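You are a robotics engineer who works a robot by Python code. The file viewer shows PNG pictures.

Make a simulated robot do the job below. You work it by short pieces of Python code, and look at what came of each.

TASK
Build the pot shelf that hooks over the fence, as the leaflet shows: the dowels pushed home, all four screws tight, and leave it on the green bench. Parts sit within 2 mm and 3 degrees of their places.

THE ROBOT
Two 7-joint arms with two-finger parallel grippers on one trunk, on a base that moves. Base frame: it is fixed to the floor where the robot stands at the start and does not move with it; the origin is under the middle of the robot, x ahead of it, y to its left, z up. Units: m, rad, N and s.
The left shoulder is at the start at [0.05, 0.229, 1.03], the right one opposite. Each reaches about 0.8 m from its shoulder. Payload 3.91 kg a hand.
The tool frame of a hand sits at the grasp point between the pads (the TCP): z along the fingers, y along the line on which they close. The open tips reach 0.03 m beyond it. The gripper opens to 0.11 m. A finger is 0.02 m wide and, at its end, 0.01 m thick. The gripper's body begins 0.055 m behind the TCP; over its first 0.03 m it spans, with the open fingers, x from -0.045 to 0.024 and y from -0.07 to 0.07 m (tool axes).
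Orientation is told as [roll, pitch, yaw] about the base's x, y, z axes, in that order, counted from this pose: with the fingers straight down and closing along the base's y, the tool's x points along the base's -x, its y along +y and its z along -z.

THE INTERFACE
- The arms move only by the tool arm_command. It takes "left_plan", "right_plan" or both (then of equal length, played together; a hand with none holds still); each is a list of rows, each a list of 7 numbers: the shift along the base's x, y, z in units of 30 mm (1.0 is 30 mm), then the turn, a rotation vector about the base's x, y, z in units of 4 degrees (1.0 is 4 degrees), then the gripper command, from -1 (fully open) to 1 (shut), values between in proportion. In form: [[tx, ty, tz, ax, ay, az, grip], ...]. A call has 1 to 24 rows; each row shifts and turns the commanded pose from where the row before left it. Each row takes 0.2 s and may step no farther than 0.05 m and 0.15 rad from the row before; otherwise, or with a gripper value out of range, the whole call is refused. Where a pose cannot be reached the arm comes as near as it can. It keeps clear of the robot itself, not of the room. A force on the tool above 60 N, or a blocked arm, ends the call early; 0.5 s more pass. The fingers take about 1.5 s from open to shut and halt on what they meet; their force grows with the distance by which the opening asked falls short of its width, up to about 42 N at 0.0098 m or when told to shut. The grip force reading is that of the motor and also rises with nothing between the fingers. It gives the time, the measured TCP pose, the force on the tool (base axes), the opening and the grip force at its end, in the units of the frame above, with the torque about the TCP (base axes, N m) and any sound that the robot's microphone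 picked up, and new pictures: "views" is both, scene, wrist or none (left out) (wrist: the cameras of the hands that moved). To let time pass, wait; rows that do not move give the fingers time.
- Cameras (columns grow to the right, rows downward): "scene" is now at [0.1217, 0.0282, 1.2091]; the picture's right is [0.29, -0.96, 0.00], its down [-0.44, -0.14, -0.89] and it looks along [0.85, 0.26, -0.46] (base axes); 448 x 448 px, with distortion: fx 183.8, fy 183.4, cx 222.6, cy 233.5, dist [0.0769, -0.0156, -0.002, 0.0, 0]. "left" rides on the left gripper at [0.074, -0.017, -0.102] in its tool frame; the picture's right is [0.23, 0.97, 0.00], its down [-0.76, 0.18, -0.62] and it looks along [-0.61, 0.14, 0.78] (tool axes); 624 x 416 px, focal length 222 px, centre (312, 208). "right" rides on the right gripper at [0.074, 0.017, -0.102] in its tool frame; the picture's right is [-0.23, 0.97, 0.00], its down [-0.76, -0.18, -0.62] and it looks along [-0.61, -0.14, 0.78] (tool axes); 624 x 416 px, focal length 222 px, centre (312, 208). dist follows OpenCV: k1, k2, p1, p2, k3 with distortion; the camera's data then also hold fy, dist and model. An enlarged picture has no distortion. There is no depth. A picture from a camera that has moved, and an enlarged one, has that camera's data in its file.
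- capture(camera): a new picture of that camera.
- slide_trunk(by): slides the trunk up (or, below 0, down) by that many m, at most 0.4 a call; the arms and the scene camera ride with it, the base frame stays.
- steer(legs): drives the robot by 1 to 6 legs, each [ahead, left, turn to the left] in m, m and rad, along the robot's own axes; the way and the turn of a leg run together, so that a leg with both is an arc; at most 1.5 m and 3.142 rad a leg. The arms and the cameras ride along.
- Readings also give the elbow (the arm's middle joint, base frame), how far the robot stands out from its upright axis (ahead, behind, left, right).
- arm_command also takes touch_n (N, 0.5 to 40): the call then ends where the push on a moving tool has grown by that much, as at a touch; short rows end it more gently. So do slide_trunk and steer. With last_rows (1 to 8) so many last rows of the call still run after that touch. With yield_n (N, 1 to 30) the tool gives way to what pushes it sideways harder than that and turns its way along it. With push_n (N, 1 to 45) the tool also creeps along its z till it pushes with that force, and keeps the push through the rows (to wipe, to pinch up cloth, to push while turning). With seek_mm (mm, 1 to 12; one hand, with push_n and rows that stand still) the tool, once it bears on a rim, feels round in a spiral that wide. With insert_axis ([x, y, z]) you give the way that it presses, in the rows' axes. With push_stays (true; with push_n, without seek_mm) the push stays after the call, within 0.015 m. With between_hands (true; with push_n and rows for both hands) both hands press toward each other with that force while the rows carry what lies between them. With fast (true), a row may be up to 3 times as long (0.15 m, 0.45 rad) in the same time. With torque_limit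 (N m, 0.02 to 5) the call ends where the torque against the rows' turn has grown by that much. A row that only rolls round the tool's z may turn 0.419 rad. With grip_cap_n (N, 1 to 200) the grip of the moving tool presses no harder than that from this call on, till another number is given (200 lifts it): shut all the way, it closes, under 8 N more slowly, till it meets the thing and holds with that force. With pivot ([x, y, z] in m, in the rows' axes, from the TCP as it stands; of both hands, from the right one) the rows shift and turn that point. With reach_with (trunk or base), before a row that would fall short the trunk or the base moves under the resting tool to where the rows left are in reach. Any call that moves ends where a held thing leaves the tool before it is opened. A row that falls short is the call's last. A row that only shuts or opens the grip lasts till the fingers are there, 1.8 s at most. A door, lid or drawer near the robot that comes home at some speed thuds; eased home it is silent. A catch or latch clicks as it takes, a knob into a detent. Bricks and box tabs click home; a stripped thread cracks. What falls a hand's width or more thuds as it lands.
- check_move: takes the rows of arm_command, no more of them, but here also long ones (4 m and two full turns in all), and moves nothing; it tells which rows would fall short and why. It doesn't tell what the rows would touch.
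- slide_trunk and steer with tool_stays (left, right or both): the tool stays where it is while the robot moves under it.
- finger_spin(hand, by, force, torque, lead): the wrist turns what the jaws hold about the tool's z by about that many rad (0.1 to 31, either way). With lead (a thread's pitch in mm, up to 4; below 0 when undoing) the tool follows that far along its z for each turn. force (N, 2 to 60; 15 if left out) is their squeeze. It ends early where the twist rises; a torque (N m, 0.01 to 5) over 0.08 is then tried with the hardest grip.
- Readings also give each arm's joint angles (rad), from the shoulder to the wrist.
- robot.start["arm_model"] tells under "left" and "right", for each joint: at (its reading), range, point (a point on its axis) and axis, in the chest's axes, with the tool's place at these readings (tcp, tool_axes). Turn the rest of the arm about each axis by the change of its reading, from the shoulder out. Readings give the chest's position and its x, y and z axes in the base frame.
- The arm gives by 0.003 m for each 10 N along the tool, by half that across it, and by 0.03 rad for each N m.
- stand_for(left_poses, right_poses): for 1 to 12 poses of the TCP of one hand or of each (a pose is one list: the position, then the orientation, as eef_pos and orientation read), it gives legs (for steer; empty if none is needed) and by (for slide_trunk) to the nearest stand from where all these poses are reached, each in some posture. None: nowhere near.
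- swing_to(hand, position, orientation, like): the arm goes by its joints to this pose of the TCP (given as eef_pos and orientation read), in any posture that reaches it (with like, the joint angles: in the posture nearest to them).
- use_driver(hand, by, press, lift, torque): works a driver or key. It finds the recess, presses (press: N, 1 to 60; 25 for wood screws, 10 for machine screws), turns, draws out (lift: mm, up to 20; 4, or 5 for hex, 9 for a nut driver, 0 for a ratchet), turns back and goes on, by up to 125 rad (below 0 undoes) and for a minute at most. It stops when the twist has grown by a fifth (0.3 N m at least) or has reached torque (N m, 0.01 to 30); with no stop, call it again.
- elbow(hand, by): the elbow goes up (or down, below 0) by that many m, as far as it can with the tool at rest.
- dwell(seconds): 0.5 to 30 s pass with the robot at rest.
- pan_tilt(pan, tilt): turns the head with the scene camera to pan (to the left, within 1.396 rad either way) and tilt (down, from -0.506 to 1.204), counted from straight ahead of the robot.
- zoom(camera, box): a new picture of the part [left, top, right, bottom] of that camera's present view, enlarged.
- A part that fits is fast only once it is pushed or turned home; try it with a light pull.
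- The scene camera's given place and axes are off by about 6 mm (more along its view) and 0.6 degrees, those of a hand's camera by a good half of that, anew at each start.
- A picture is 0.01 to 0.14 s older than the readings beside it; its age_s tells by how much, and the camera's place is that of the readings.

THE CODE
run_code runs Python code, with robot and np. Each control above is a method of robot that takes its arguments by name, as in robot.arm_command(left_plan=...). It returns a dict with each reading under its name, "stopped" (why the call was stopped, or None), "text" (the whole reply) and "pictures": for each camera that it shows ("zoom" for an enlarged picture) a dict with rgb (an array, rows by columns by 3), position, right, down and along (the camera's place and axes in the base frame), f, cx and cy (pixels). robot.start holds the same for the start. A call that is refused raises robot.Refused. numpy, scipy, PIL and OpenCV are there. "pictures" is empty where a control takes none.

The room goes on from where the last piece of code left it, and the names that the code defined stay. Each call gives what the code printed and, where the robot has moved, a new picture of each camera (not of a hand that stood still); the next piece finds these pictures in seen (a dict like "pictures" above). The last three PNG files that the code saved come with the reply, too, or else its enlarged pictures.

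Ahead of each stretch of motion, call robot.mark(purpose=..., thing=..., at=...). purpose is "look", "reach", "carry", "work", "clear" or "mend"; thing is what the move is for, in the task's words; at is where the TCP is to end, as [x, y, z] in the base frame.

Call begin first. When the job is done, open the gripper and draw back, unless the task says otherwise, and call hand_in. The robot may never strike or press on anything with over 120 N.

Request:
begin()

```text
The code runs in /workdir/runs/start0.
time_s: 0.0
left_eef_pos: [0.3155, 0.2719, 1.097]
left_orientation: [0.002, 0.0, 0.001]
left_wrist_force: [0.7, 0.0, -1.0]
left_moment: [-0.02, -0.01, -0.01]
left_width: 0.11
left_finger_force: 0.1
left_joint angles: [-0.129, 2.239, 0.716, 1.967, -0.745, 1.714, -2.388]
left_elbow: [0.0895, 0.4647, 1.2261]
right_eef_pos: [0.351, -0.0459, 1.1076]
right_orientation: [0.0, 0.0, -0.002]
right_wrist_force: [-0.3, -0.4, 0.8]
right_moment: [-0.01, -0.01, 0.03]
right_width: 0.1099
right_finger_force: 0.0
right_joint angles: [2.0, 0.33, -1.192, 1.658, -1.072, 2.011, -1.62]
right_elbow: [0.318, -0.3116, 1.1612]
trunk travel left (down, up): [-0.25, 0.253]
robot x, y, heading: [-0.0015, 0.0012, 0.002]
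stands out: [0.398, 0.295, 0.538, 0.377]
chest position: [0.0001, 0.0009, 1.0302]
chest axes: [[1.0, 0.0, 0.0], [0.0, 1.0, 0.0], [0.0, 0.0, 1.0]]
head pan, tilt: [0.297, 0.48]
at 0 s; pictures: scene, right, left
```

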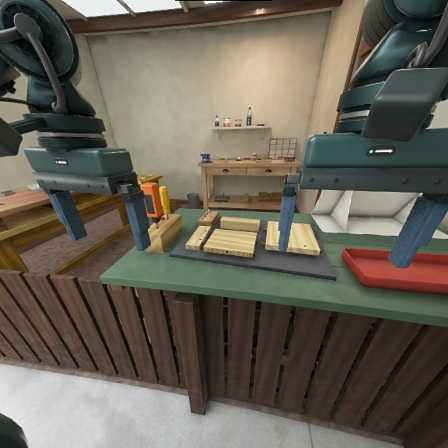

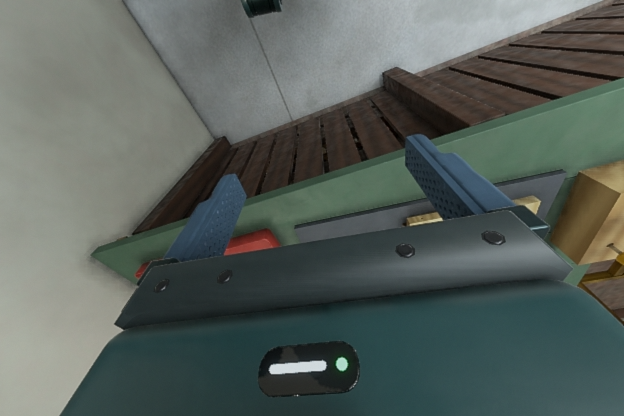

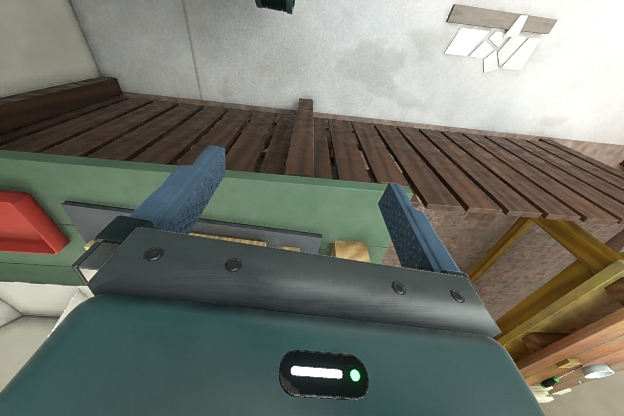

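```python
print(robot.start.keys())
for k,v in robot.start.items():
    if k not in('pictures',): print(k, v)
for k,v in robot.start['pictures'].items():
    print(k,{a:b for a,b in v.items() if a!='rgb'})
from PIL import Image
def sv(name,p):
    Image.fromarray(p['rgb'] if isinstance(p,dict) else p).save(name+'.png')
z=robot.zoom(camera='scene',box=[130,170,350,300])
print(z['text']); sv('z1',z['pictures']['zoom'])
print({a:b for a,b in z['pictures']['zoom'].items() if a!='rgb'}, z['pictures']['zoom']['rgb'].shape)
```

```text
dict_keys(['stopped', 'text', 'time_s', 'left_eef_pos', 'left_orientation', 'left_wrist_force', 'left_moment', 'left_width', 'left_finger_force', 'left_joint angles', 'left_elbow', 'right_eef_pos', 'right_orientation', 'right_wrist_force', 'right_moment', 'right_width', 'right_finger_force', 'right_joint angles', 'right_elbow', 'trunk travel left (down, up)', 'robot x, y, heading', 'stands out', 'chest position', 'chest axes', 'head pan, tilt', 'pictures', 'arm_model'])
stopped None
text time_s: 0.0
left_eef_pos: [0.3155, 0.2719, 1.097]
left_orientation: [0.002, 0.0, 0.001]
left_wrist_force: [0.7, 0.0, -1.0]
left_moment: [-0.02, -0.01, -0.01]
left_width: 0.11
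left_finger_force: 0.1
left_joint angles: [-0.129, 2.239, 0.716, 1.967, -0.745, 1.714, -2.388]
left_elbow: [0.0895, 0.4647, 1.2261]
right_eef_pos: [0.351, -0.0459, 1.1076]
right_orientation: [0.0, 0.0, -0.002]
right_wrist_force: [-0.3, -0.4, 0.8]
right_moment: [-0.01, -0.01, 0.03]
right_width: 0.1099
right_finger_force: 0.0
right_joint angles: [2.0, 0.33, -1.192, 1.658, -1.072, 2.011, -1.62]
right_elbow: [0.318, -0.3116, 1.1612]
trunk travel left (down, up): [-0.25, 0.253]
robot x, y, heading: [-0.0015, 0.0012, 0.002]
stands out: [0.398, 0.295, 0.538, 0.377]
chest position: [0.0001, 0.0009, 1.0302]
chest axes: [[1.0, 0.0, 0.0], [0.0, 1.0, 0.0], [0.0, 0.0, 1.0]]
head pan, tilt: [0.297, 0.48]
time_s 0.0
left_eef_pos [0.3155, 0.2719, 1.097]
left_orientation [0.002, 0.0, 0.001]
left_wrist_force [0.7, 0.0, -1.0]
left_moment [-0.02, -0.01, -0.01]
left_width 0.11
left_finger_force 0.1
left_joint angles [-0.129, 2.239, 0.716, 1.967, -0.745, 1.714, -2.388]
left_elbow [0.0895, 0.4647, 1.2261]
right_eef_pos [0.351, -0.0459, 1.1076]
right_orientation [0.0, 0.0, -0.002]
right_wrist_force [-0.3, -0.4, 0.8]
right_moment [-0.01, -0.01, 0.03]
right_width 0.1099
right_finger_force 0.0
right_joint angles [2.0, 0.33, -1.192, 1.658, -1.072, 2.011, -1.62]
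right_elbow [0.318, -0.3116, 1.1612]
trunk travel left (down, up) [-0.25, 0.253]
robot x, y, heading [-0.0015, 0.0012, 0.002]
stands out [0.398, 0.295, 0.538, 0.377]
chest position [0.0001, 0.0009, 1.0302]
chest axes [[1.0, 0.0, 0.0], [0.0, 1.0, 0.0], [0.0, 0.0, 1.0]]
head pan, tilt [0.297, 0.48]
arm_model {'left': {'at': [-0.13003, 2.23978, 0.71558, 1.96716, -0.74578, 1.71444, -2.38709], 'range': [[-1.15192, 2.96706], [-0.40143, 2.56563], [-2.56563, 2.56563], [0.03491, 2.51327], [-2.86234, 2.86234], [-2.00713, 2.00713], [-3.00197, 3.00197]], 'point': [[0.05, 0.1646, 0.0], [0.05, 0.229, 0.0], [0.0575, 0.302, 0.0572], [0.0912, 0.464, 0.1989], [0.1682, 0.4103, 0.2272], [0.3152, 0.2719, 0.2564], [0.3152, 0.2719, 0.2014]], 'axis': [[0.0, -1.0, 0.0], [0.9916, 0.0, -0.1296], [-0.0804, -0.7845, -0.6149], [0.5739, 0.468, -0.672], [-0.7208, 0.6782, -0.1431], [0.6854, 0.7282, -0.0007], [0.0004, 0.0005, 1.0]], 'slides': [False, False, False, False, False, False, False], 'tcp': [0.3151, 0.2718, 0.0664], 'tool_axes': [[-1.0, 0.0006, 0.0004], [0.0006, 1.0, -0.0005], [-0.0004, -0.0005, -1.0]]}, 'right': {'at': [2.00102, 0.33039, -1.19189, 1.65806, -1.07146, 2.00992, -1.61879], 'range': [[-1.15192, 2.96706], [-0.40143, 2.56563], [-2.56563, 2.56563], [0.03491, 2.51327], [-2.86234, 2.86234], [-2.00713, 2.00713], [-3.00197, 3.00197]], 'point': [[0.05, -0.1646, 0.0], [0.05, -0.229, 0.0], [0.13, -0.2592, 0.0367], [0.3189, -0.312, 0.1315], [0.3405, -0.2302, 0.1811], [0.3495, -0.0458, 0.2679], [0.3495, -0.0458, 0.2129]], 'axis': [[0.0, -1.0, 0.0], [0.417, 0.0, -0.9089], [0.8597, -0.3244, 0.3945], [-0.4965, -0.3499, 0.7944], [0.0443, 0.9037, 0.4258], [-0.9988, 0.0489, 0.0], [0.0, 0.0006, -1.0]], 'slides': [False, False, False, False, False, False, False], 'tcp': [0.3495, -0.0457, 0.0779], 'tool_axes':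 [[-1.0, 0.0009, 0.0], [0.0009, 1.0, 0.0006], [0.0, 0.0006, -1.0]]}}
scene {'position': array([0.1217, 0.0282, 1.2091]), 'right': array([ 0.2924, -0.9563,  0.    ]), 'down': array([-0.4422, -0.1352, -0.8867]), 'along': array([ 0.8479,  0.2592, -0.4624]), 'f': 183.8, 'cx': 222.6, 'cy': 233.5, 'fy': 183.4, 'dist': array([ 0.0769, -0.0156, -0.002 ,  0.    ,  0.    ]), 'model': 'radial', 'age_s': 0.115}
right {'position': array([ 0.2758, -0.0283,  1.2099]), 'right': array([ 2.280e-01,  9.736e-01, -9.000e-04]), 'down': array([ 0.762 , -0.1778,  0.6228]), 'along': array([ 0.6063, -0.1426, -0.7824]), 'f': 222.0, 'cx': 312.0, 'cy': 208.0, 'age_s': 0.109}
left {'position': array([0.2422, 0.255 , 1.196 ]), 'right': array([-0.2266,  0.974 , -0.0018]), 'down': array([0.7619, 0.1783, 0.6227]), 'along': array([ 0.6069,  0.1397, -0.7824]), 'f': 222.0, 'cx': 312.0, 'cy': 208.0, 'age_s': 0.1}
2.09 times; it has an f, cx and cy of its own
{'position': array([0.1217, 0.0282, 1.2091]), 'right': array([ 0.2924, -0.9563,  0.    ]), 'down': array([-0.4422, -0.1352, -0.8867]), 'along': array([ 0.8479,  0.2592, -0.4624]), 'f': 384.0, 'cx': 189.9, 'cy': 220.5, 'age_s': 0.115} (448, 448, 3)
at 0 s; pictures: z1.png
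```

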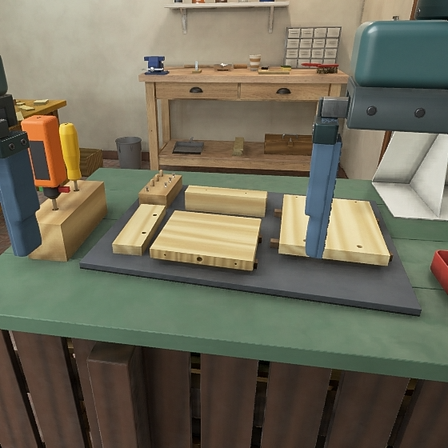

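```python
def Z(cam,box,name):
    z=robot.zoom(camera=cam,box=box); p=z['pictures']['zoom']; sv(name,p); return p
Z('scene',[298,170,448,320],'z1')
Z('left',[420,0,580,100],'z2')
Z('scene',[0,150,200,350],'z3')
```

```text
at 0 s; pictures: z1.png, z2.png, z3.png
```

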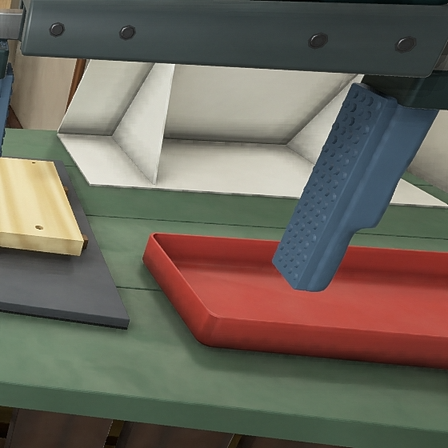

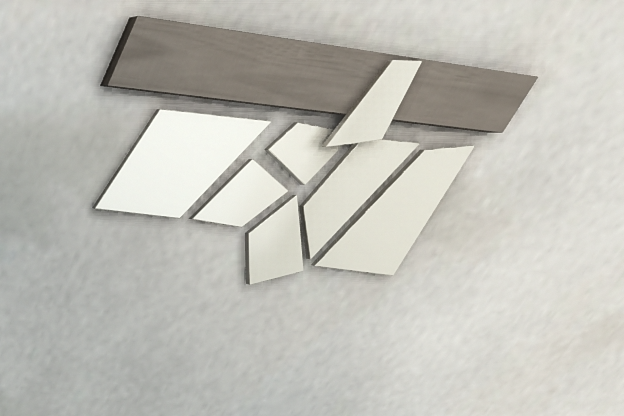

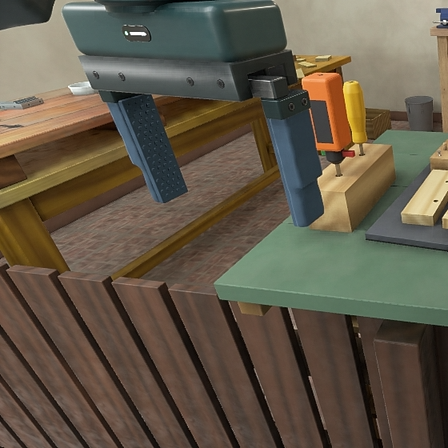

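```python
robot.mark(purpose='look',thing='leaflet',at=[0.351,-0.046,1.108])
r=robot.pan_tilt(pan=-0.45,tilt=0.45); print(r['text'])
sv('z1',r['pictures']['scene'])
```

```text
time_s: 1.5
left_eef_pos: [0.3155, 0.2719, 1.097]
left_orientation: [0.002, 0.0, 0.001]
left_wrist_force: [-0.6, -0.6, -0.3]
left_moment: [-0.02, 0.0, 0.0]
left_width: 0.11
left_finger_force: 0.0
left_joint angles: [-0.129, 2.239, 0.716, 1.967, -0.745, 1.714, -2.388]
left_elbow: [0.0895, 0.4647, 1.2261]
right_eef_pos: [0.351, -0.0459, 1.1076]
right_orientation: [0.0, 0.0, -0.001]
right_wrist_force: [0.4, -0.5, -0.6]
right_moment: [-0.01, 0.0, 0.0]
right_width: 0.1099
right_finger_force: 0.0
right_joint angles: [2.0, 0.33, -1.192, 1.658, -1.072, 2.011, -1.62]
right_elbow: [0.318, -0.3116, 1.1612]
trunk travel left (down, up): [-0.25, 0.253]
robot x, y, heading: [-0.0015, 0.0012, 0.002]
stands out: [0.398, 0.295, 0.538, 0.377]
chest position: [0.0001, 0.0009, 1.0302]
chest axes: [[1.0, 0.0, 0.0], [0.0, 1.0, 0.0], [0.0, 0.0, 1.0]]
head pan, tilt: [-0.449, 0.45]
at 2 s; pictures: scene, z1.png
```

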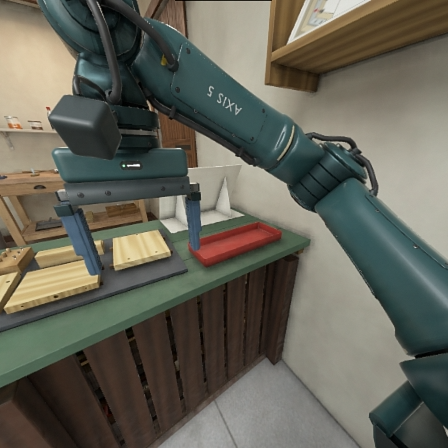

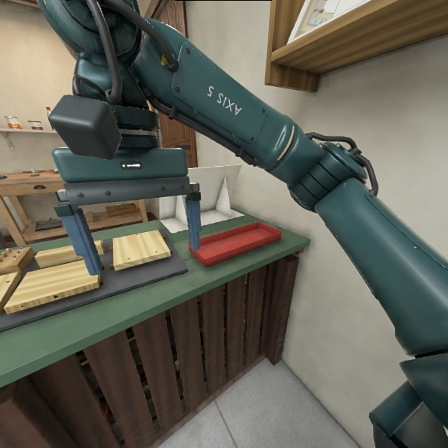

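```python
Z('scene',[150,150,290,290],'z2')
r=robot.pan_tilt(pan=-0.85,tilt=-0.3)
sv('z1',r['pictures']['scene'])
print({a:b for a,b in r['pictures']['scene'].items() if a!='rgb'})
```

```text
{'position': array([ 0.0848, -0.0632,  1.2836]), 'right': array([-0.7514, -0.6598,  0.    ]), 'down': array([ 0.1956, -0.2227, -0.9551]), 'along': array([ 0.6302, -0.7177,  0.2964]), 'f': 183.8, 'cx': 222.6, 'cy': 233.5, 'fy': 183.4, 'dist': array([ 0.0769, -0.0156, -0.002 ,  0.    ,  0.    ]), 'model': 'radial', 'age_s': 0.113}
at 3 s; pictures: scene, z2.png, z1.png
```

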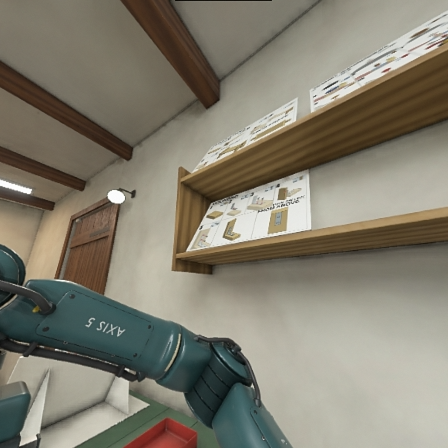

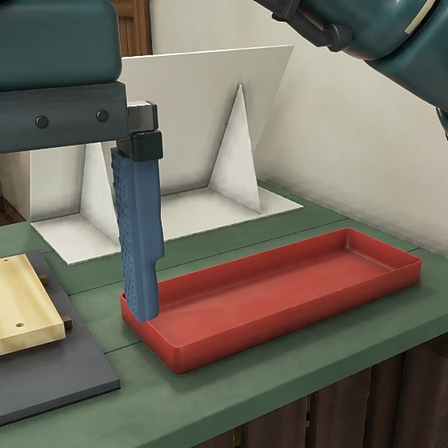

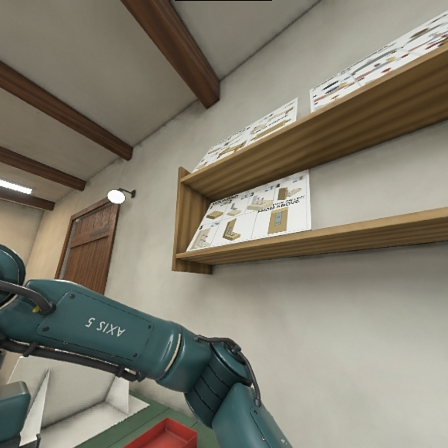

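```python
Z('scene',[185,150,320,285],'z1')
Z('scene',[185,80,305,200],'z2')
Z('scene',[305,0,448,143],'z3')
```

```text
at 3 s; pictures: z1.png, z2.png, z3.png
```

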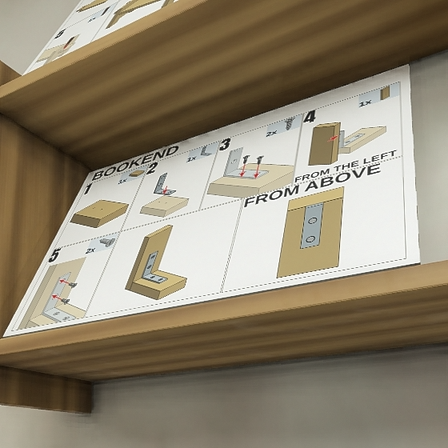

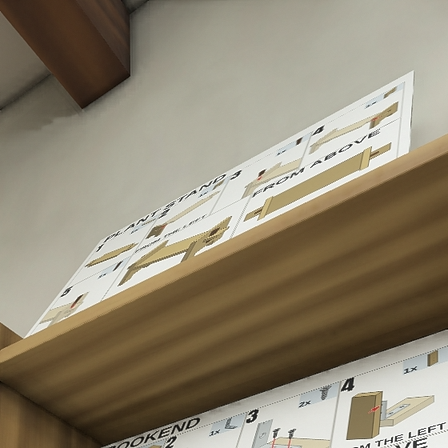

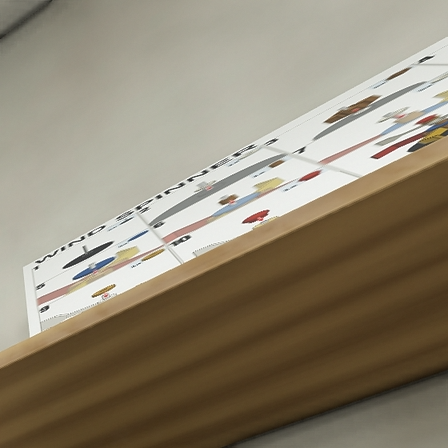

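```python
r=robot.pan_tilt(pan=1.2,tilt=0.45)
sv('z1',r['pictures']['scene'])
print({a:b for a,b in r['pictures']['scene'].items() if a!='rgb'})
```

```text
{'position': array([0.0646, 0.0906, 1.212 ]), 'right': array([ 0.9319, -0.3626,  0.    ]), 'down': array([-0.158 , -0.4059, -0.9001]), 'along': array([ 0.3264,  0.8389, -0.4356]), 'f': 183.8, 'cx': 222.6, 'cy': 233.5, 'fy': 183.4, 'dist': array([ 0.0769, -0.0156, -0.002 ,  0.    ,  0.    ]), 'model': 'radial', 'age_s': 0.114}
at 5 s; pictures: scene, z1.png
```

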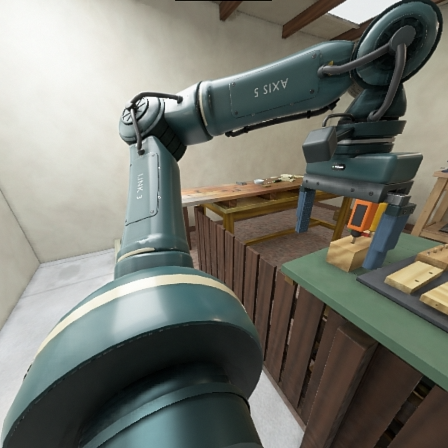

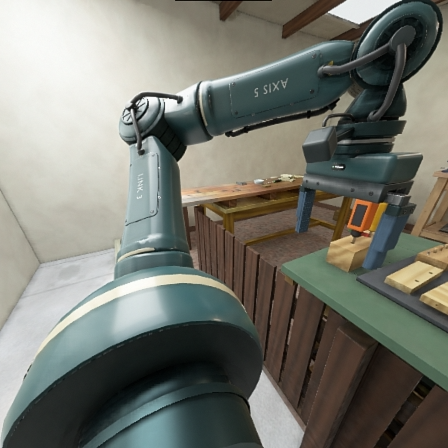

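```python
Z('scene',[100,160,300,360],'z1')
Z('scene',[0,160,200,360],'z2')
Z('left',[424,100,624,300],'z3')
```

```text
at 5 s; pictures: z1.png, z2.png, z3.png
```

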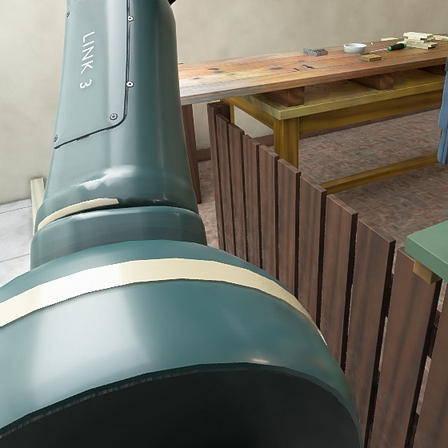

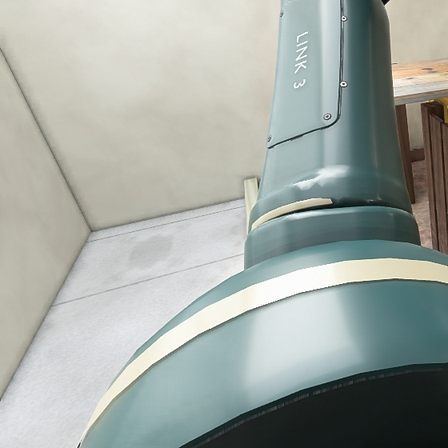

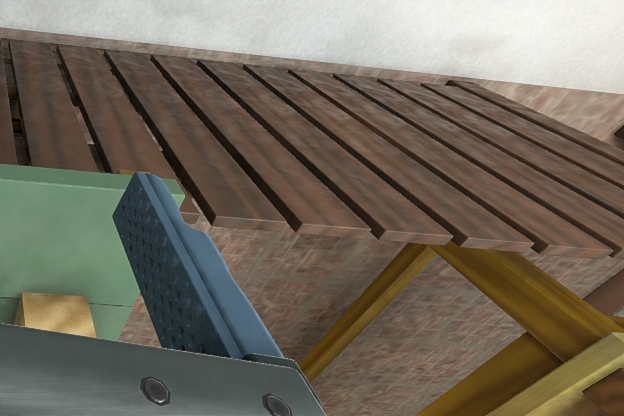

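```python
import cv2
from scipy.spatial.transform import Rotation as Rot
np.set_printoptions(precision=4,suppress=True,linewidth=160)
def ray(p,u,v):
    fy=p.get('fy',p['f'])
    if 'dist' in p and p['dist'] is not None:
        K=np.array([[p['f'],0,p['cx']],[0,fy,p['cy']],[0,0,1]])
        x,y=cv2.undistortPointsIter(np.array([[[u,v]]],float),K,np.array(p['dist'],float),None,None,(3,100,1e-9))[0,0]
    else: x,y=(u-p['cx'])/p['f'],(v-p['cy'])/fy
    d=x*np.array(p['right'])+y*np.array(p['down'])+np.array(p['along'])
    return np.array(p['position'],float),d/np.linalg.norm(d)
def onz(p,u,v,z):
    o,d=ray(p,u,v); return o+d*(z-o[2])/d[2]
def onplane(p,u,v,pt,n):
    o,d=ray(p,u,v); n=np.array(n,float); return o+d*((np.array(pt)-o)@n)/(d@n)
def proj(p,X):
    X=np.atleast_2d(np.array(X,float))-p['position']
    c=np.stack([X@p['right'],X@p['down'],X@p['along']],1)
    fy=p.get('fy',p['f'])
    if 'dist' in p and p['dist'] is not None:
        K=np.array([[p['f'],0,p['cx']],[0,fy,p['cy']],[0,0,1]])
        return cv2.projectPoints(c,np.zeros(3),np.zeros(3),K,np.array(p['dist'],float))[0][:,0]
    return np.stack([p['cx']+p['f']*c[:,0]/c[:,2],p['cy']+fy*c[:,1]/c[:,2]],1)
def tri(obs):
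    A=np.zeros((3,3));b=np.zeros(3)
    rs=[ray(*o) for o in obs]
    for o,d in rs:
        M=np.eye(3)-np.outer(d,d);A+=M;b+=M@o
    X=np.linalg.solve(A,b)
    return X,[round(float(np.linalg.norm(np.cross(X-o,d))),4) for o,d in rs]
S0=robot.start['pictures']['scene'];L0=robot.start['pictures']['left'];R0=robot.start['pictures']['right']
S3=r['pictures']['scene']
print('post foot',onz(S0,197,413,0),onz(L0,305,99,0),onz(R0,393,69,0))
print('bench FL corner',tri([(S0,101,281),(L0,407,184)]))
print('fence end foot', onz(L0,424+450/624*300,100+80/416*200,0))
print('left wall corner',onz(S3,41,263,0),onz(S3,0,337,0),onz(S3,112,249,0))
print('mat FR', tri([(S0,336,279),(L0,62,203),(R0,294,226)]))
print('mat FL', tri([(S0,169,255),(L0,321,236),(R0,565,171)]))
print('bench FR',onz(R0,91,256,0.85))
```

```text
post foot [0.4943 0.2719 0.    ] [0.506  0.2786 0.    ] [0.4949 0.3059 0.    ]
bench FL corner (array([0.4209, 0.482 , 0.8375]), [0.0016, 0.0016])
fence end foot [0.2826 2.1152 0.    ]
left wall corner [-1.1383  2.4453  0.    ] [-1.0055  1.4674  0.    ] [-0.4909  2.5079  0.    ]
mat FR (array([ 0.5881, -0.1439,  0.8645]), [0.0044, 0.0048, 0.0054])
mat FL (array([0.5571, 0.3475, 0.8704]), [0.0066, 0.0043, 0.0038])
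bench FR [ 0.5785 -0.6683  0.85  ]
at 5 s; pictures: none, as the robot has not moved
```

```python
P={}
P['S0']=S0;P['L0']=L0;P['R0']=R0;P['S3']=S3
r=robot.pan_tilt(pan=-0.9,tilt=0.0)
P['S4']=r['pictures']['scene']
P['S4a']=Z('scene',[0,270,178,448],'z1')
P['S4b']=Z('scene',[248,0,448,200],'z2')
```

```text
at 8 s; pictures: scene, z1.png, z2.png
```

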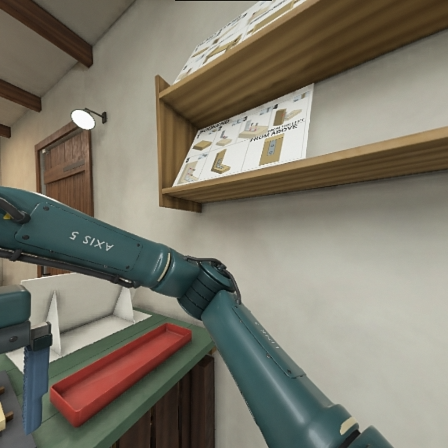

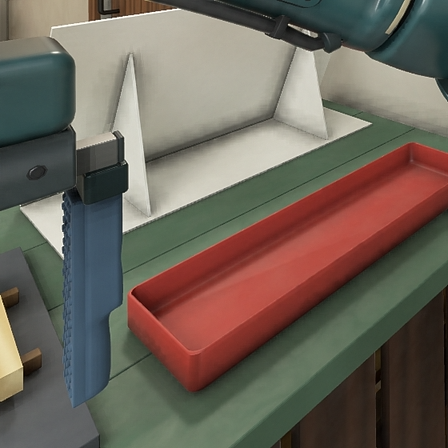

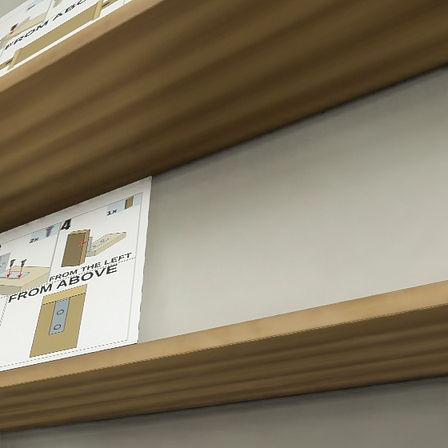

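```python
zb=0.845
p=P['S4a']
for n,(u,v) in dict(baseNR=(372,123),baseFL=(20,209),baseNL=(62,255),gusLfoot=(150,215),gusRfoot=(327,138),gusLin=(146,162),gusRin=(274,118),trayNL=(195,392),trayFL=(128,328)).items():
    print(n,onz(p,u,v,zb))
p=P['S4']
print('bench NR',onz(p,215,349,zb))
p=P['S0']
for n,(u,v) in dict(FL=(101,279),front2=(447,316),backL=(181,209),standFL=(311,215),standNL=(323,231)).items():
    print(n,onz(p,u,v,zb))
print(P['S4']['position'])
```

```text
baseNR [ 0.9502 -0.5896  0.845 ]
baseFL [ 1.0804 -0.1443  0.845 ]
baseNL [ 0.9103 -0.166   0.845 ]
gusLfoot [ 0.925 -0.251  0.845]
gusRfoot [ 0.957  -0.5062  0.845 ]
gusLin [ 1.104  -0.2837  0.845 ]
gusRin [ 1.1204 -0.4828  0.845 ]
trayNL [ 0.5897 -0.2105  0.845 ]
trayFL [ 0.7172 -0.1903  0.845 ]
bench NR [ 0.5256 -0.5811  0.845 ]
FL [0.4197 0.4802 0.845 ]
front2 [ 0.5549 -0.3561  0.845 ]
backL [1.0097 0.5482 0.845 ]
standFL [ 1.1218 -0.1461  0.845 ]
standNL [ 0.937  -0.1742  0.845 ]
[ 0.089  -0.075   1.2563]
at 8 s; pictures: none, as the robot has not moved
```

```python
r=robot.pan_tilt(pan=-1.39,tilt=-0.1)
P['S5']=r['pictures']['scene']
P['S5a']=Z('scene',[150,0,448,298],'z1')
```

```text
at 9 s; pictures: scene, z1.png
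```

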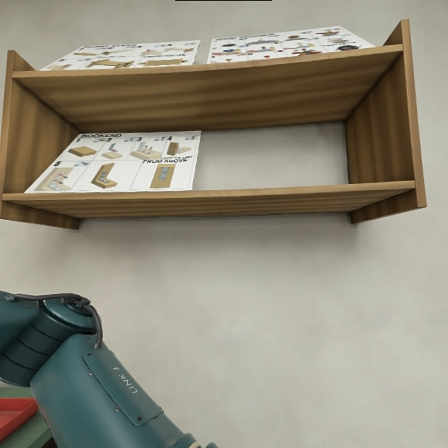

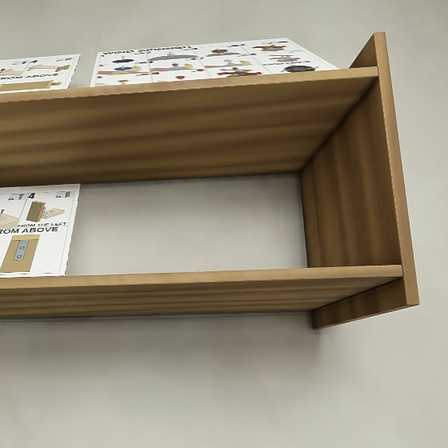

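```python
p=P['S4a']
a=onz(p,20,209,zb);b=onz(p,62,255,zb)
d=a-b;n=np.cross(d,[0,0,1]);n/=np.linalg.norm(n)
print('top left',onplane(p,50,26,a,n))
# gusset tops
g=onz(p,150,215,zb); print('gusL top',onplane(p,131,53,g,n))
g=onz(p,327,138,zb); print('gusR',onplane(p,298,47,g,n))
p=P['S3']
for nme,(u,v) in dict(fenceEnd=(200,268),fence2=(262,368),wall1=(41,263),wall2=(112,249)).items(): print(nme,onz(p,u,v,0))
p=L0
for nme,(u,v) in dict(f0=(122,92),f1=(305,111),f2=(420,122),f3=(520,134),f4=(560,138),f5=(623,152)).items(): print(nme,onz(p,u,v,0))
```

```text
top left [ 0.9539 -0.1604  1.1105]
gusL top [ 0.9868 -0.2431  1.052 ]
gusR [ 1.045  -0.495   0.9942]
fenceEnd [0.4305 1.709  0.    ]
fence2 [0.524 0.627 0.   ]
wall1 [-1.1383  2.4453  0.    ]
wall2 [-0.4909  2.5079  0.    ]
f0 [ 0.6776 -0.5959  0.    ]
f1 [0.5611 0.2903 0.    ]
f2 [0.4774 0.8906 0.    ]
f3 [0.4118 1.4524 0.    ]
f4 [0.3806 1.6837 0.    ]
f5 [0.3657 2.1077 0.    ]
at 9 s; pictures: none, as the robot has not moved
```

```python
r=robot.pan_tilt(pan=0.1,tilt=1.0)
P['S6']=r['pictures']['scene']
print({a:b for a,b in P['S6'].items() if a!='rgb'})
P['S6a']=Z('scene',[0,0,448,448],'z1')
```

```text
{'position': array([0.1017, 0.0073, 1.1641]), 'right': array([ 0.1  , -0.995,  0.   ]), 'down': array([-0.8378, -0.0842, -0.5394]), 'along': array([ 0.5367,  0.054 , -0.842 ]), 'f': 183.8, 'cx': 222.6, 'cy': 233.5, 'fy': 183.4, 'dist': array([ 0.0769, -0.0156, -0.002 ,  0.    ,  0.    ]), 'model': 'radial', 'age_s': 0.097}
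at 11 s; pictures: scene, z1.png
```

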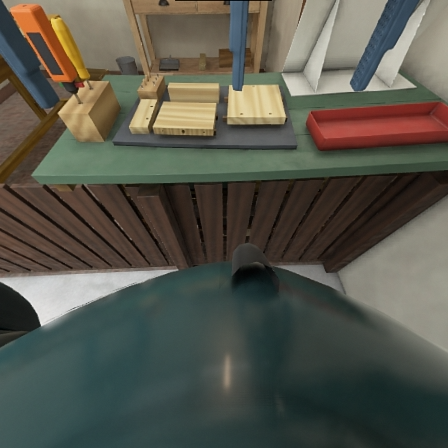

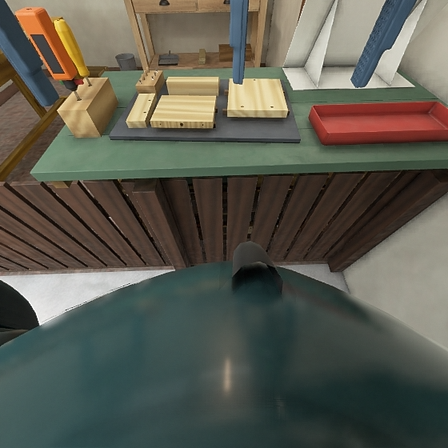

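```python
print(onz(R0,262,15,0.05),onz(L0,275,12,0.05))
p=P['S6']
for nme,(u,v) in dict(FL=(32,176),Fm=(224,170),FR=(447,162),post=(184,269),postR=(331,273),f=(0,273)).items(): print(nme,onz(p,u,v,0.845 if nme[0]=='F' else 0))
P['S6b']=Z('scene',[110,60,230,160],'z1')
P['S6c']=Z('scene',[205,60,305,160],'z2')
P['S6d']=Z('scene',[0,0,150,150],'z3')
```

```text
[ 0.1816 -0.21    0.05  ] [0.2181 0.1001 0.05  ]
FL [0.421  0.4963 0.845 ]
Fm [0.502  0.0439 0.845 ]
FR [ 0.5694 -0.5053  0.845 ]
post [0.5378 0.3096 0.    ]
postR [ 0.6105 -0.6454  0.    ]
f [0.4121 1.4259 0.    ]
at 11 s; pictures: z1.png, z2.png, z3.png
```

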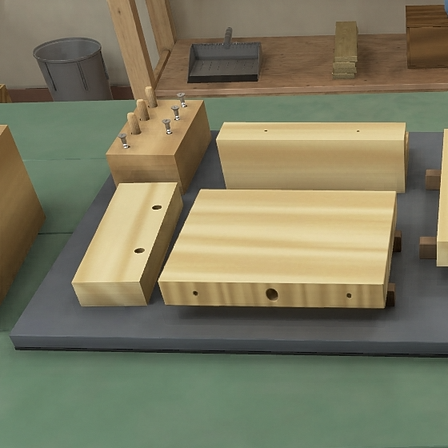

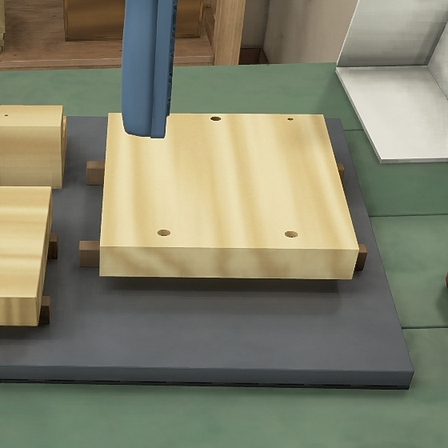

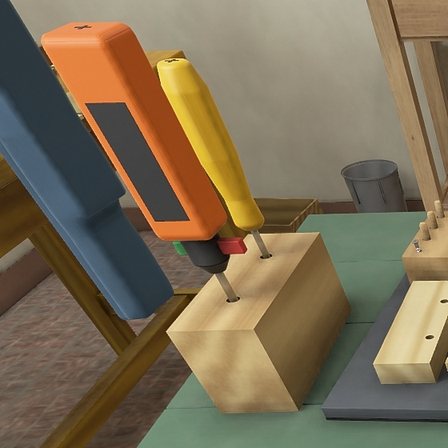

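```python
p=P['S4']
wn=np.array([-np.sin(0.135),np.cos(0.135),0])
c=onplane(p,202,212,[0.61,-0.66,0],wn);print('shelf wall corner',c,onz(p,159,206,c[2]))
def rpy(R):
    # tool axes matrix -> orientation
    R0_=np.diag([-1,1,-1.0]); return Rot.from_matrix(R@R0_.T).as_euler('xyz')
def Rm(o):
    return Rot.from_euler('xyz',o).as_matrix()@np.diag([-1,1,-1.0])
def axes(z,x):
    z=np.array(z,float);z/=np.linalg.norm(z);x=np.array(x,float);x-=z*(x@z);x/=np.linalg.norm(x);return np.stack([x,np.cross(z,x),z],1)
t=np.radians(15)
for yaw in [0.13,-0.6,0.8]:
  for pos in ([0.98,-0.3,1.22],[0.95,-0.28,1.25]):
    Rl=Rot.from_euler('z',yaw).as_matrix()@axes([np.sin(t),0,-np.cos(t)],[1,0,0])
    s=robot.stand_for(right_poses=[list(pos)+list(rpy(Rl))]); print(yaw,pos,s['text'])
Z('right',[200,0,320,80],'z1');Z('left',[215,0,335,80],'z2')
```

```text
shelf wall corner [ 0.6638 -0.6527  1.3507] [ 0.6579 -0.4392  1.3507]
0.13 [0.98, -0.3, 1.22] legs: [[0.3, -0.15, 0.0], [0.0, 0.0, 0.524]]
by: 0.2
0.13 [0.95, -0.28, 1.25] legs: [[0.3, -0.15, 0.0], [0.0, 0.0, 0.524]]
by: 0.2
-0.6 [0.98, -0.3, 1.22] legs: [[0.3, -0.225, 0.0], [0.0, 0.0, 1.047]]
by: 0.2
-0.6 [0.95, -0.28, 1.25] legs: [[0.3, -0.15, 0.0], [0.0, 0.0, 0.524]]
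by: 0.2
0.8 [0.98, -0.3, 1.22] legs: [[0.3, -0.225, 0.0], [0.0, 0.0, 1.047]]
by: 0.2
0.8 [0.95, -0.28, 1.25] legs: [[0.3, -0.15, 0.0], [0.0, 0.0, 0.524]]
by: 0.2
at 11 s; pictures: scene, z1.png, z2.png
```

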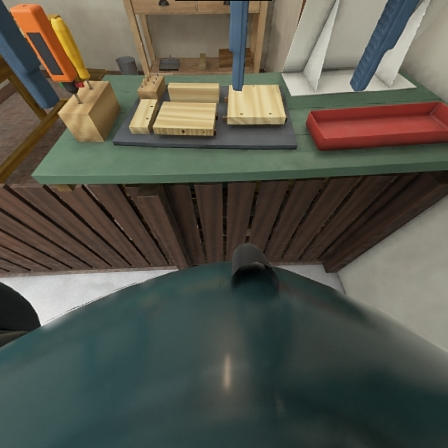

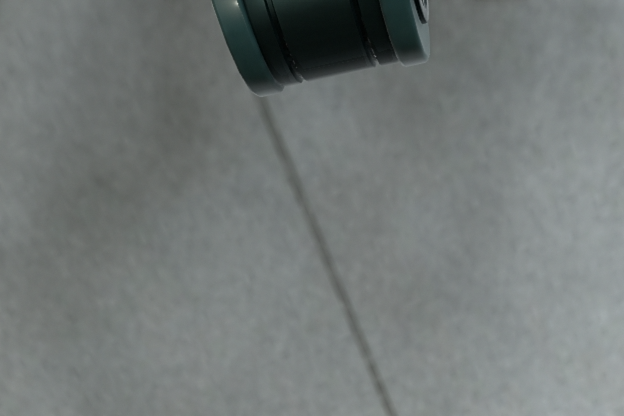

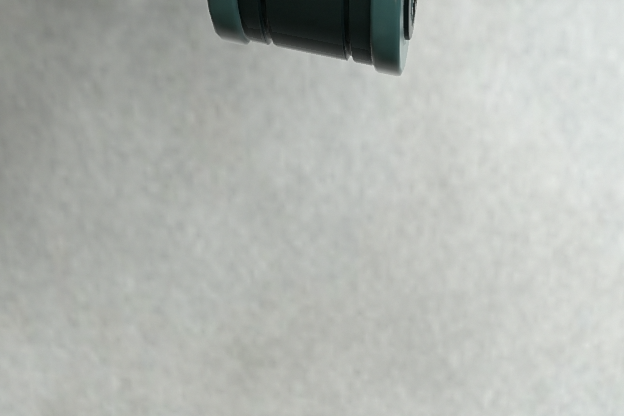

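```python
def leg_to(cur,tgt):
    x,y,h=cur;d=np.array([tgt[0]-x,tgt[1]-y]);th=tgt[2]-h
    d=np.array([[np.cos(h),np.sin(h)],[-np.sin(h),np.cos(h)]])@d
    if abs(th)>1e-4:
        M=np.array([[np.sin(th)/th,-(1-np.cos(th))/th],[(1-np.cos(th))/th,np.sin(th)/th]]);d=np.linalg.solve(M,d)
    return [float(d[0]),float(d[1]),float(th)]
ST={}
def upd(r):
    for k,v in r.items():
        if k not in('pictures','text'): ST[k]=v
    return r
upd(r)
robot.mark(purpose='look',thing='leaflet',at=[0.98,-0.29,1.22])
l=leg_to(ST['robot x, y, heading'],[0.23,-0.05,0.45]);print(l)
r=upd(robot.steer(legs=[l]));print(r['text'])
P['S7']=r['pictures']['scene']
r=upd(robot.slide_trunk(by=0.22));print(r['text'])
```

```text
[0.21594144559063827, -0.10262887253214631, 0.448]
time_s: 13.1
left_eef_pos: [0.3962, 0.3297, 1.0961]
left_orientation: [0.001, 0.002, 0.448]
left_wrist_force: [0.2, -0.3, 0.4]
left_moment: [-0.02, 0.02, 0.01]
left_width: 0.11
left_finger_force: 0.0
left_joint angles: [-0.129, 2.239, 0.716, 1.967, -0.745, 1.714, -2.388]
left_elbow: [0.1116, 0.4023, 1.2279]
right_eef_pos: [0.5656, 0.0568, 1.1074]
right_orientation: [-0.002, -0.001, 0.448]
right_wrist_force: [-0.8, 0.0, 0.9]
right_moment: [-0.02, -0.02, 0.01]
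right_width: 0.1099
right_finger_force: 0.0
right_joint angles: [2.0, 0.33, -1.192, 1.658, -1.072, 2.011, -1.62]
right_elbow: [0.6533, -0.1986, 1.161]
trunk travel left (down, up): [-0.25, 0.253]
robot x, y, heading: [0.2294, -0.0557, 0.449]
stands out: [0.398, 0.295, 0.538, 0.377]
chest position: [0.2293, -0.0521, 1.0307]
chest axes: [[0.9009, 0.4341, -0.0002], [-0.4341, 0.9009, 0.0], [0.0002, 0.0001, 1.0]]
head pan, tilt: [0.099, 1.002]
time_s: 16.3
left_eef_pos: [0.3973, 0.3278, 1.3164]
left_orientation: [0.001, 0.002, 0.448]
left_wrist_force: [-0.4, 0.4, -0.2]
left_moment: [0.02, -0.03, 0.0]
left_width: 0.11
left_finger_force: 0.0
left_joint angles: [-0.131, 2.241, 0.719, 1.963, -0.744, 1.717, -2.386]
left_elbow: [0.1118, 0.4045, 1.4478]
right_eef_pos: [0.5655, 0.0565, 1.3279]
right_orientation: [-0.002, -0.001, 0.448]
right_wrist_force: [-0.2, 0.6, 0.4]
right_moment: [-0.02, -0.01, 0.03]
right_width: 0.1099
right_finger_force: 0.0
right_joint angles: [2.002, 0.33, -1.19, 1.656, -1.072, 2.012, -1.618]
right_elbow: [0.6546, -0.1965, 1.3787]
trunk travel left (down, up): [-0.47, 0.033]
robot x, y, heading: [0.2327, -0.0524, 0.448]
stands out: [0.398, 0.295, 0.538, 0.377]
chest position: [0.2302, -0.0538, 1.2497]
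chest axes: [[0.9007, 0.4345, -0.0001], [-0.4345, 0.9007, 0.0], [0.0, 0.0001, 1.0]]
head pan, tilt: [0.099, 1.002]
at 16 s; pictures: scene, right, left
```

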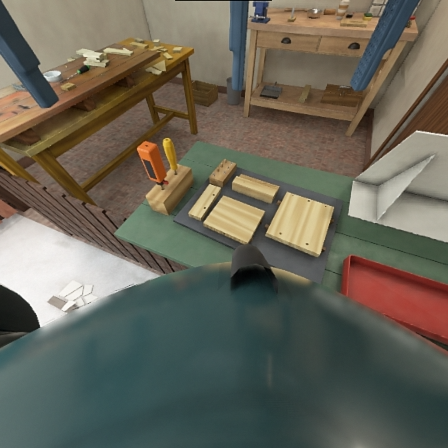

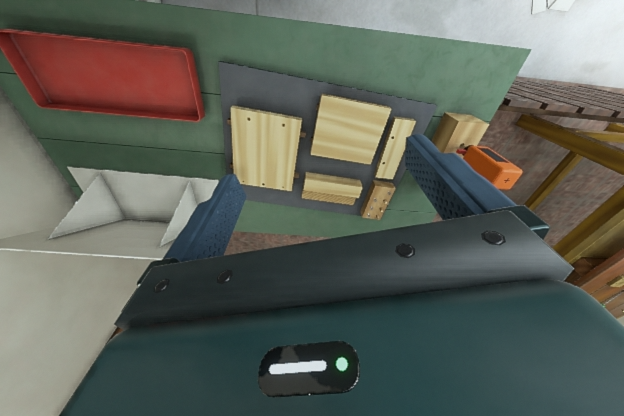

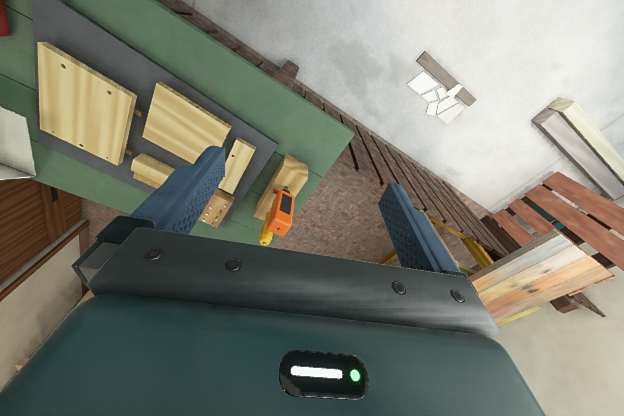

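```python
P['S8']=seen['scene'];P['R8']=seen['right'];P['L8']=seen['left']
P['R8a']=Z('right',[210,70,420,225],'z1')
P['S8a']=Z('scene',[170,130,345,290],'z2')
P['L8a']=Z('left',[20,30,320,250],'z3')
```

```text
at 16 s; pictures: z1.png, z2.png, z3.png
```

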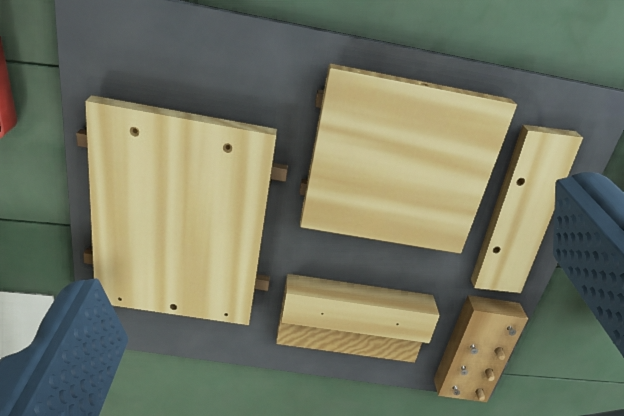

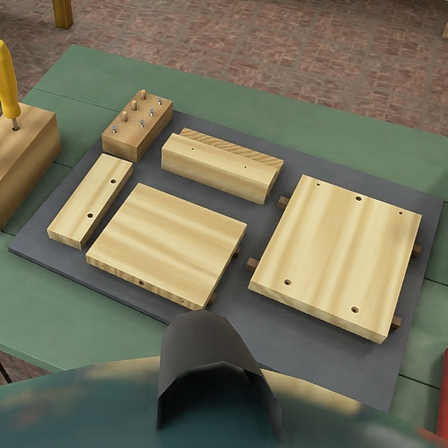

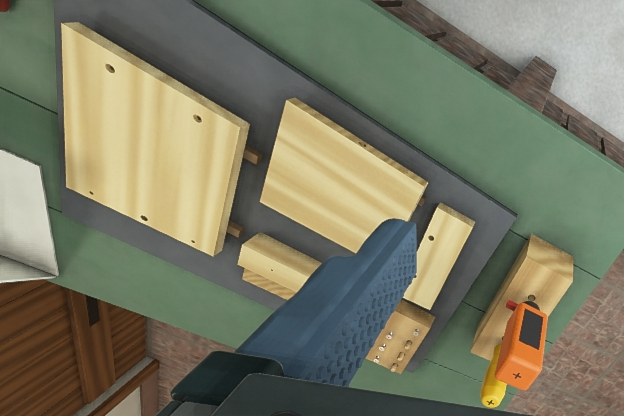

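```python
from scipy.optimize import least_squares
AM=robot.start['arm_model']
def chest():
    return np.array(ST['chest position']),np.array(ST['chest axes']).T
def fk(hand,q,ch=None,pts=False):
    m=AM[hand];R=np.eye(3);t=np.zeros(3);Pp=[]
    for i in range(7):
        a=np.array(m['axis'][i]);a=a/np.linalg.norm(a);p=np.array(m['point'][i])
        Pp.append(R@p+t)
        Ri=Rot.from_rotvec(a*(q[i]-m['at'][i])).as_matrix()
        t=R@(p-Ri@p)+t;R=R@Ri
    c,C=ch or chest()
    pos=C@(R@np.array(m['tcp'])+t)+c;Rt=C@R@np.array(m['tool_axes']).T
    if pts: return pos,Rt,np.array([C@x+c for x in Pp])
    return pos,Rt
for h in('left','right'):
    p_,R_=fk(h,ST[h+'_joint angles']);print(p_,rpy(R_),ST[h+'_eef_pos'],ST[h+'_orientation'])
def ik(hand,pos,R,q0,ch=None,w=1e-3,margin=0.03):
    rg=np.array(AM[hand]['range']);lo=rg[:,0]+margin;hi=rg[:,1]-margin
    q0=np.clip(np.array(q0,float),lo+1e-4,hi-1e-4)
    def f(q):
        p,Rt=fk(hand,q,ch)
        return np.r_[p-pos,0.3*Rot.from_matrix(Rt@R.T).as_rotvec(),w*(q-q0)]
    s=least_squares(f,q0,bounds=(lo,hi));e=f(s.x)
    return s.x,np.linalg.norm(e[:3]),np.linalg.norm(e[3:6])/0.3
def pose(h): return np.array(ST[h+'_eef_pos']),Rm(ST[h+'_orientation'])
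def Rz(a): return Rot.from_euler('z',a).as_matrix()
def Rv(v): return Rot.from_rotvec(v).as_matrix()
t=np.radians(12)
rng=np.random.default_rng(0)
for yaw in [0.13,0.8,-0.6]:
    Rl=Rv(np.array([0,-1,0])*t)@Rz(yaw)@axes([0,0,-1],[1,0,0])
    pos=np.array([0.985,-0.29,1.2])
    sols=[]
    for k in range(12):
        rg=np.array(AM['right']['range']);q0=ST['right_joint angles'] if k==0 else rng.uniform(rg[:,0],rg[:,1])
        q,e,er=ik('right',pos,Rl,q0)
        if e<0.002 and er<0.01: sols.append(q)
    print(yaw,len(sols),Rl[:,2]);
    for q in sols[:6]: print(q,fk('right',q,pts=True)[2][3])
```

```text
[0.3962 0.3278 1.3175] [-0.0015 -0.0001  0.4502] [0.3973, 0.3278, 1.3164] [0.001, 0.002, 0.448]
[0.5651 0.0568 1.3286] [ 0.0009 -0.0012  0.447 ] [0.5655, 0.0565, 1.3279] [-0.002, -0.001, 0.448]
0.13 5 [ 0.2079  0.     -0.9781]
[ 2.1539  0.7382 -2.5356  0.6716 -0.9331  1.388   0.0547] [ 0.648  -0.3288  1.3664]
[-1.0514  2.3511  0.8538  0.6726 -1.1417  1.4496  0.0922] [ 0.6506 -0.3381  1.3518]
[ 1.47    0.6411 -0.2554  0.6726 -2.7765  1.9166 -0.0977] [ 0.6806 -0.2921  1.2436]
[ 1.6749  0.2309  1.1131  0.6728  1.9428  1.7255 -0.5357] [ 0.679  -0.1897  1.2894]
[-0.9201  2.5356  0.1451  0.6729 -0.4899  1.2911 -0.0593] [ 0.645  -0.3013  1.3892]
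0.8 8 [ 0.2079  0.     -0.9781]
[ 1.8401  0.8541 -1.568   0.6724 -1.6766  1.6345 -0.5478] [ 0.6605 -0.3454  1.3079]
[ 1.5041  0.7099 -0.4927  0.6731  0.6033 -1.8812  2.4454] [ 0.6773 -0.3087  1.2512]
[-1.1219  2.3171  1.0781  0.6732 -1.3164  1.5073 -0.5568] [ 0.6534 -0.3433  1.3381]
[ 1.5354  0.3427  0.6381  0.6726  2.4804  1.87   -1.0952] [ 0.6846 -0.217   1.2555]
[ 2.1543  0.7385 -2.5356  0.6724 -0.9335  1.3877 -0.6149] [ 0.648  -0.3289  1.3665]
[ 1.6078  0.2715  0.906   0.6731  2.1728  1.7956 -1.1681] [ 0.682  -0.1992  1.2729]
-0.6 5 [ 0.2079  0.     -0.9781]
[-1.1218  2.3171  1.0771  0.6736  1.8261 -1.507  -2.2984] [ 0.6534 -0.3433  1.3381]
[-1.0231  2.371   0.7513  0.6719 -1.0576  1.4237  0.8084] [ 0.6495 -0.3346  1.3579]
[ 1.4659  0.6267 -0.2097  0.6726 -2.8248  1.9217  0.6169] [ 0.6812 -0.2886  1.2425]
[-1.0982  2.3268  1.0057  0.6727 -1.261   1.4886  0.8374] [ 0.6525 -0.3419  1.3425]
[-0.9263  2.5094  0.2264  0.6727 -0.5739  1.3052  0.6953] [ 0.6453 -0.3072  1.3859]
at 16 s; pictures: none, as the robot has not moved
```

```python
from scipy.spatial.transform import Slerp
U=0.03;UA=np.radians(4)
GR={'left':-1.0,'right':-1.0}
def g_of(w): return float(np.clip(1-2*w/0.11,-1,1))
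def path_rows(p0,R0_,wps,g0,g1=None,vmax=0.042,wmax=0.135,n=None,ease=True,smooth=0.0):
    """wps: list of (pos,R); returns rows along the polyline with eased ends"""
    ps=[np.array(p0,float)]+[np.array(w[0],float) for w in wps];Rs=[R0_]
    for w in wps: Rs.append(Rs[-1] if w[1] is None else w[1])
    L=[max(np.linalg.norm(ps[i+1]-ps[i])/vmax,np.linalg.norm(Rot.from_matrix(Rs[i+1]@Rs[i].T).as_rotvec())/wmax,1e-6) for i in range(len(wps))]
    s=np.r_[0,np.cumsum(L)];T=s[-1]
    if n is None: n=max(1,int(np.ceil(T+(1.0 if ease and T>1 else 0))))
    w=np.ones(n)
    if ease and n>=3: w[0]=0.55;w[-1]=0.45
    tt=np.r_[0,np.cumsum(w)]/w.sum()*T;tt[-1]=T
    sl=Slerp(s,Rot.from_matrix(np.array(Rs)))
    Pp=np.stack([np.interp(tt,s,[p[k] for p in ps]) for k in range(3)],1);RR=sl(np.clip(tt,0,T))
    rows=[]
    for i in range(n):
        g=g0 if g1 is None else g1
        rows.append(list((Pp[i+1]-Pp[i])/U)+list((RR[i+1]*RR[i].inv()).as_rotvec()/UA)+[g])
    return [[float(x) for x in r_] for r_ in rows]
def brief(r,h):
    s=f"t={r['time_s']} stop={r['stopped']} "
    for k in ([h] if isinstance(h,str) else h):
        s+=f"\n {k} pos={r[k+'_eef_pos']} ori={r[k+'_orientation']} F={r[k+'_wrist_force']} M={r[k+'_moment']} w={r[k+'_width']} gf={r[k+'_finger_force']} q={r[k+'_joint angles']} el={r[k+'_elbow']}"
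    known=set(robot.start.keys())
    ex={k:v for k,v in r.items() if k not in known}
    if ex: s+='\n extra '+str(ex)
    print(s)
def run(h,rows,show=True,**kw):
    r=None
    for i in range(0,len(rows),24):
        r=upd(robot.arm_command(**{h+'_plan':rows[i:i+24]},**kw))
        GR[h]=rows[min(i+23,len(rows)-1)][6]
        if r['stopped']: break
    if show: brief(r,h)
    return r
def plan(h,wps,g=None,**kw):
    p,R=pose(h);return path_rows(p,R,wps,GR[h],g,**kw)
def chk(h,rows):
    if len(rows)>24:
        k=int(np.ceil(len(rows)/24));rr=[]
        for i in range(0,len(rows),k):
            c=np.array(rows[i:i+k]);Rr=Rot.identity()
            for x in c: Rr=Rot.from_rotvec(x[3:6]*UA)*Rr
            rr.append([float(x) for x in list(c[:,:3].sum(0))+list(Rr.as_rotvec()/UA)+[c[-1,6]]])
        rows=rr
    r=robot.check_move(**{h+'_plan':rows});print(r['text']);return r
Rl=Rv(np.array([0,-1,0])*np.radians(12))@Rz(0.8)@axes([0,0,-1],[1,0,0])
rows=plan('right',[([0.985,-0.23,1.22],Rl)])
print(len(rows),rows[1]);c=chk('right',rows)
```

```text
22 [0.6658730158730161, -0.4547619047619048, -0.17126984126984252, 0.20090688057163655, -0.036389655738628436, -1.8931860156466436, -1.0]
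every row is in reach
at 16 s; pictures: scene
```

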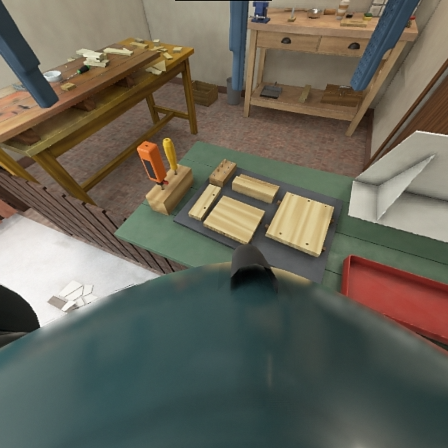

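```python
robot.mark(purpose='look',thing='leaflet',at=[0.985,-0.23,1.22])
r=run('right',rows)
```

```text
t=21.1 stop=None 
 right pos=[0.9861, -0.2273, 1.2179] ori=[0.151, 0.148, -2.327] F=[-0.1, -0.3, 0.7] M=[0.0, 0.0, -0.01] w=0.1099 gf=0.0 q=[1.953, 0.724, -1.847, 0.649, -1.457, 1.588, -0.457] el=[0.6654, -0.3083, 1.3372]
 extra {"right joints allow a turn about the tool's z of": [3.491, -2.443]}
at 21 s; pictures: scene, right
```

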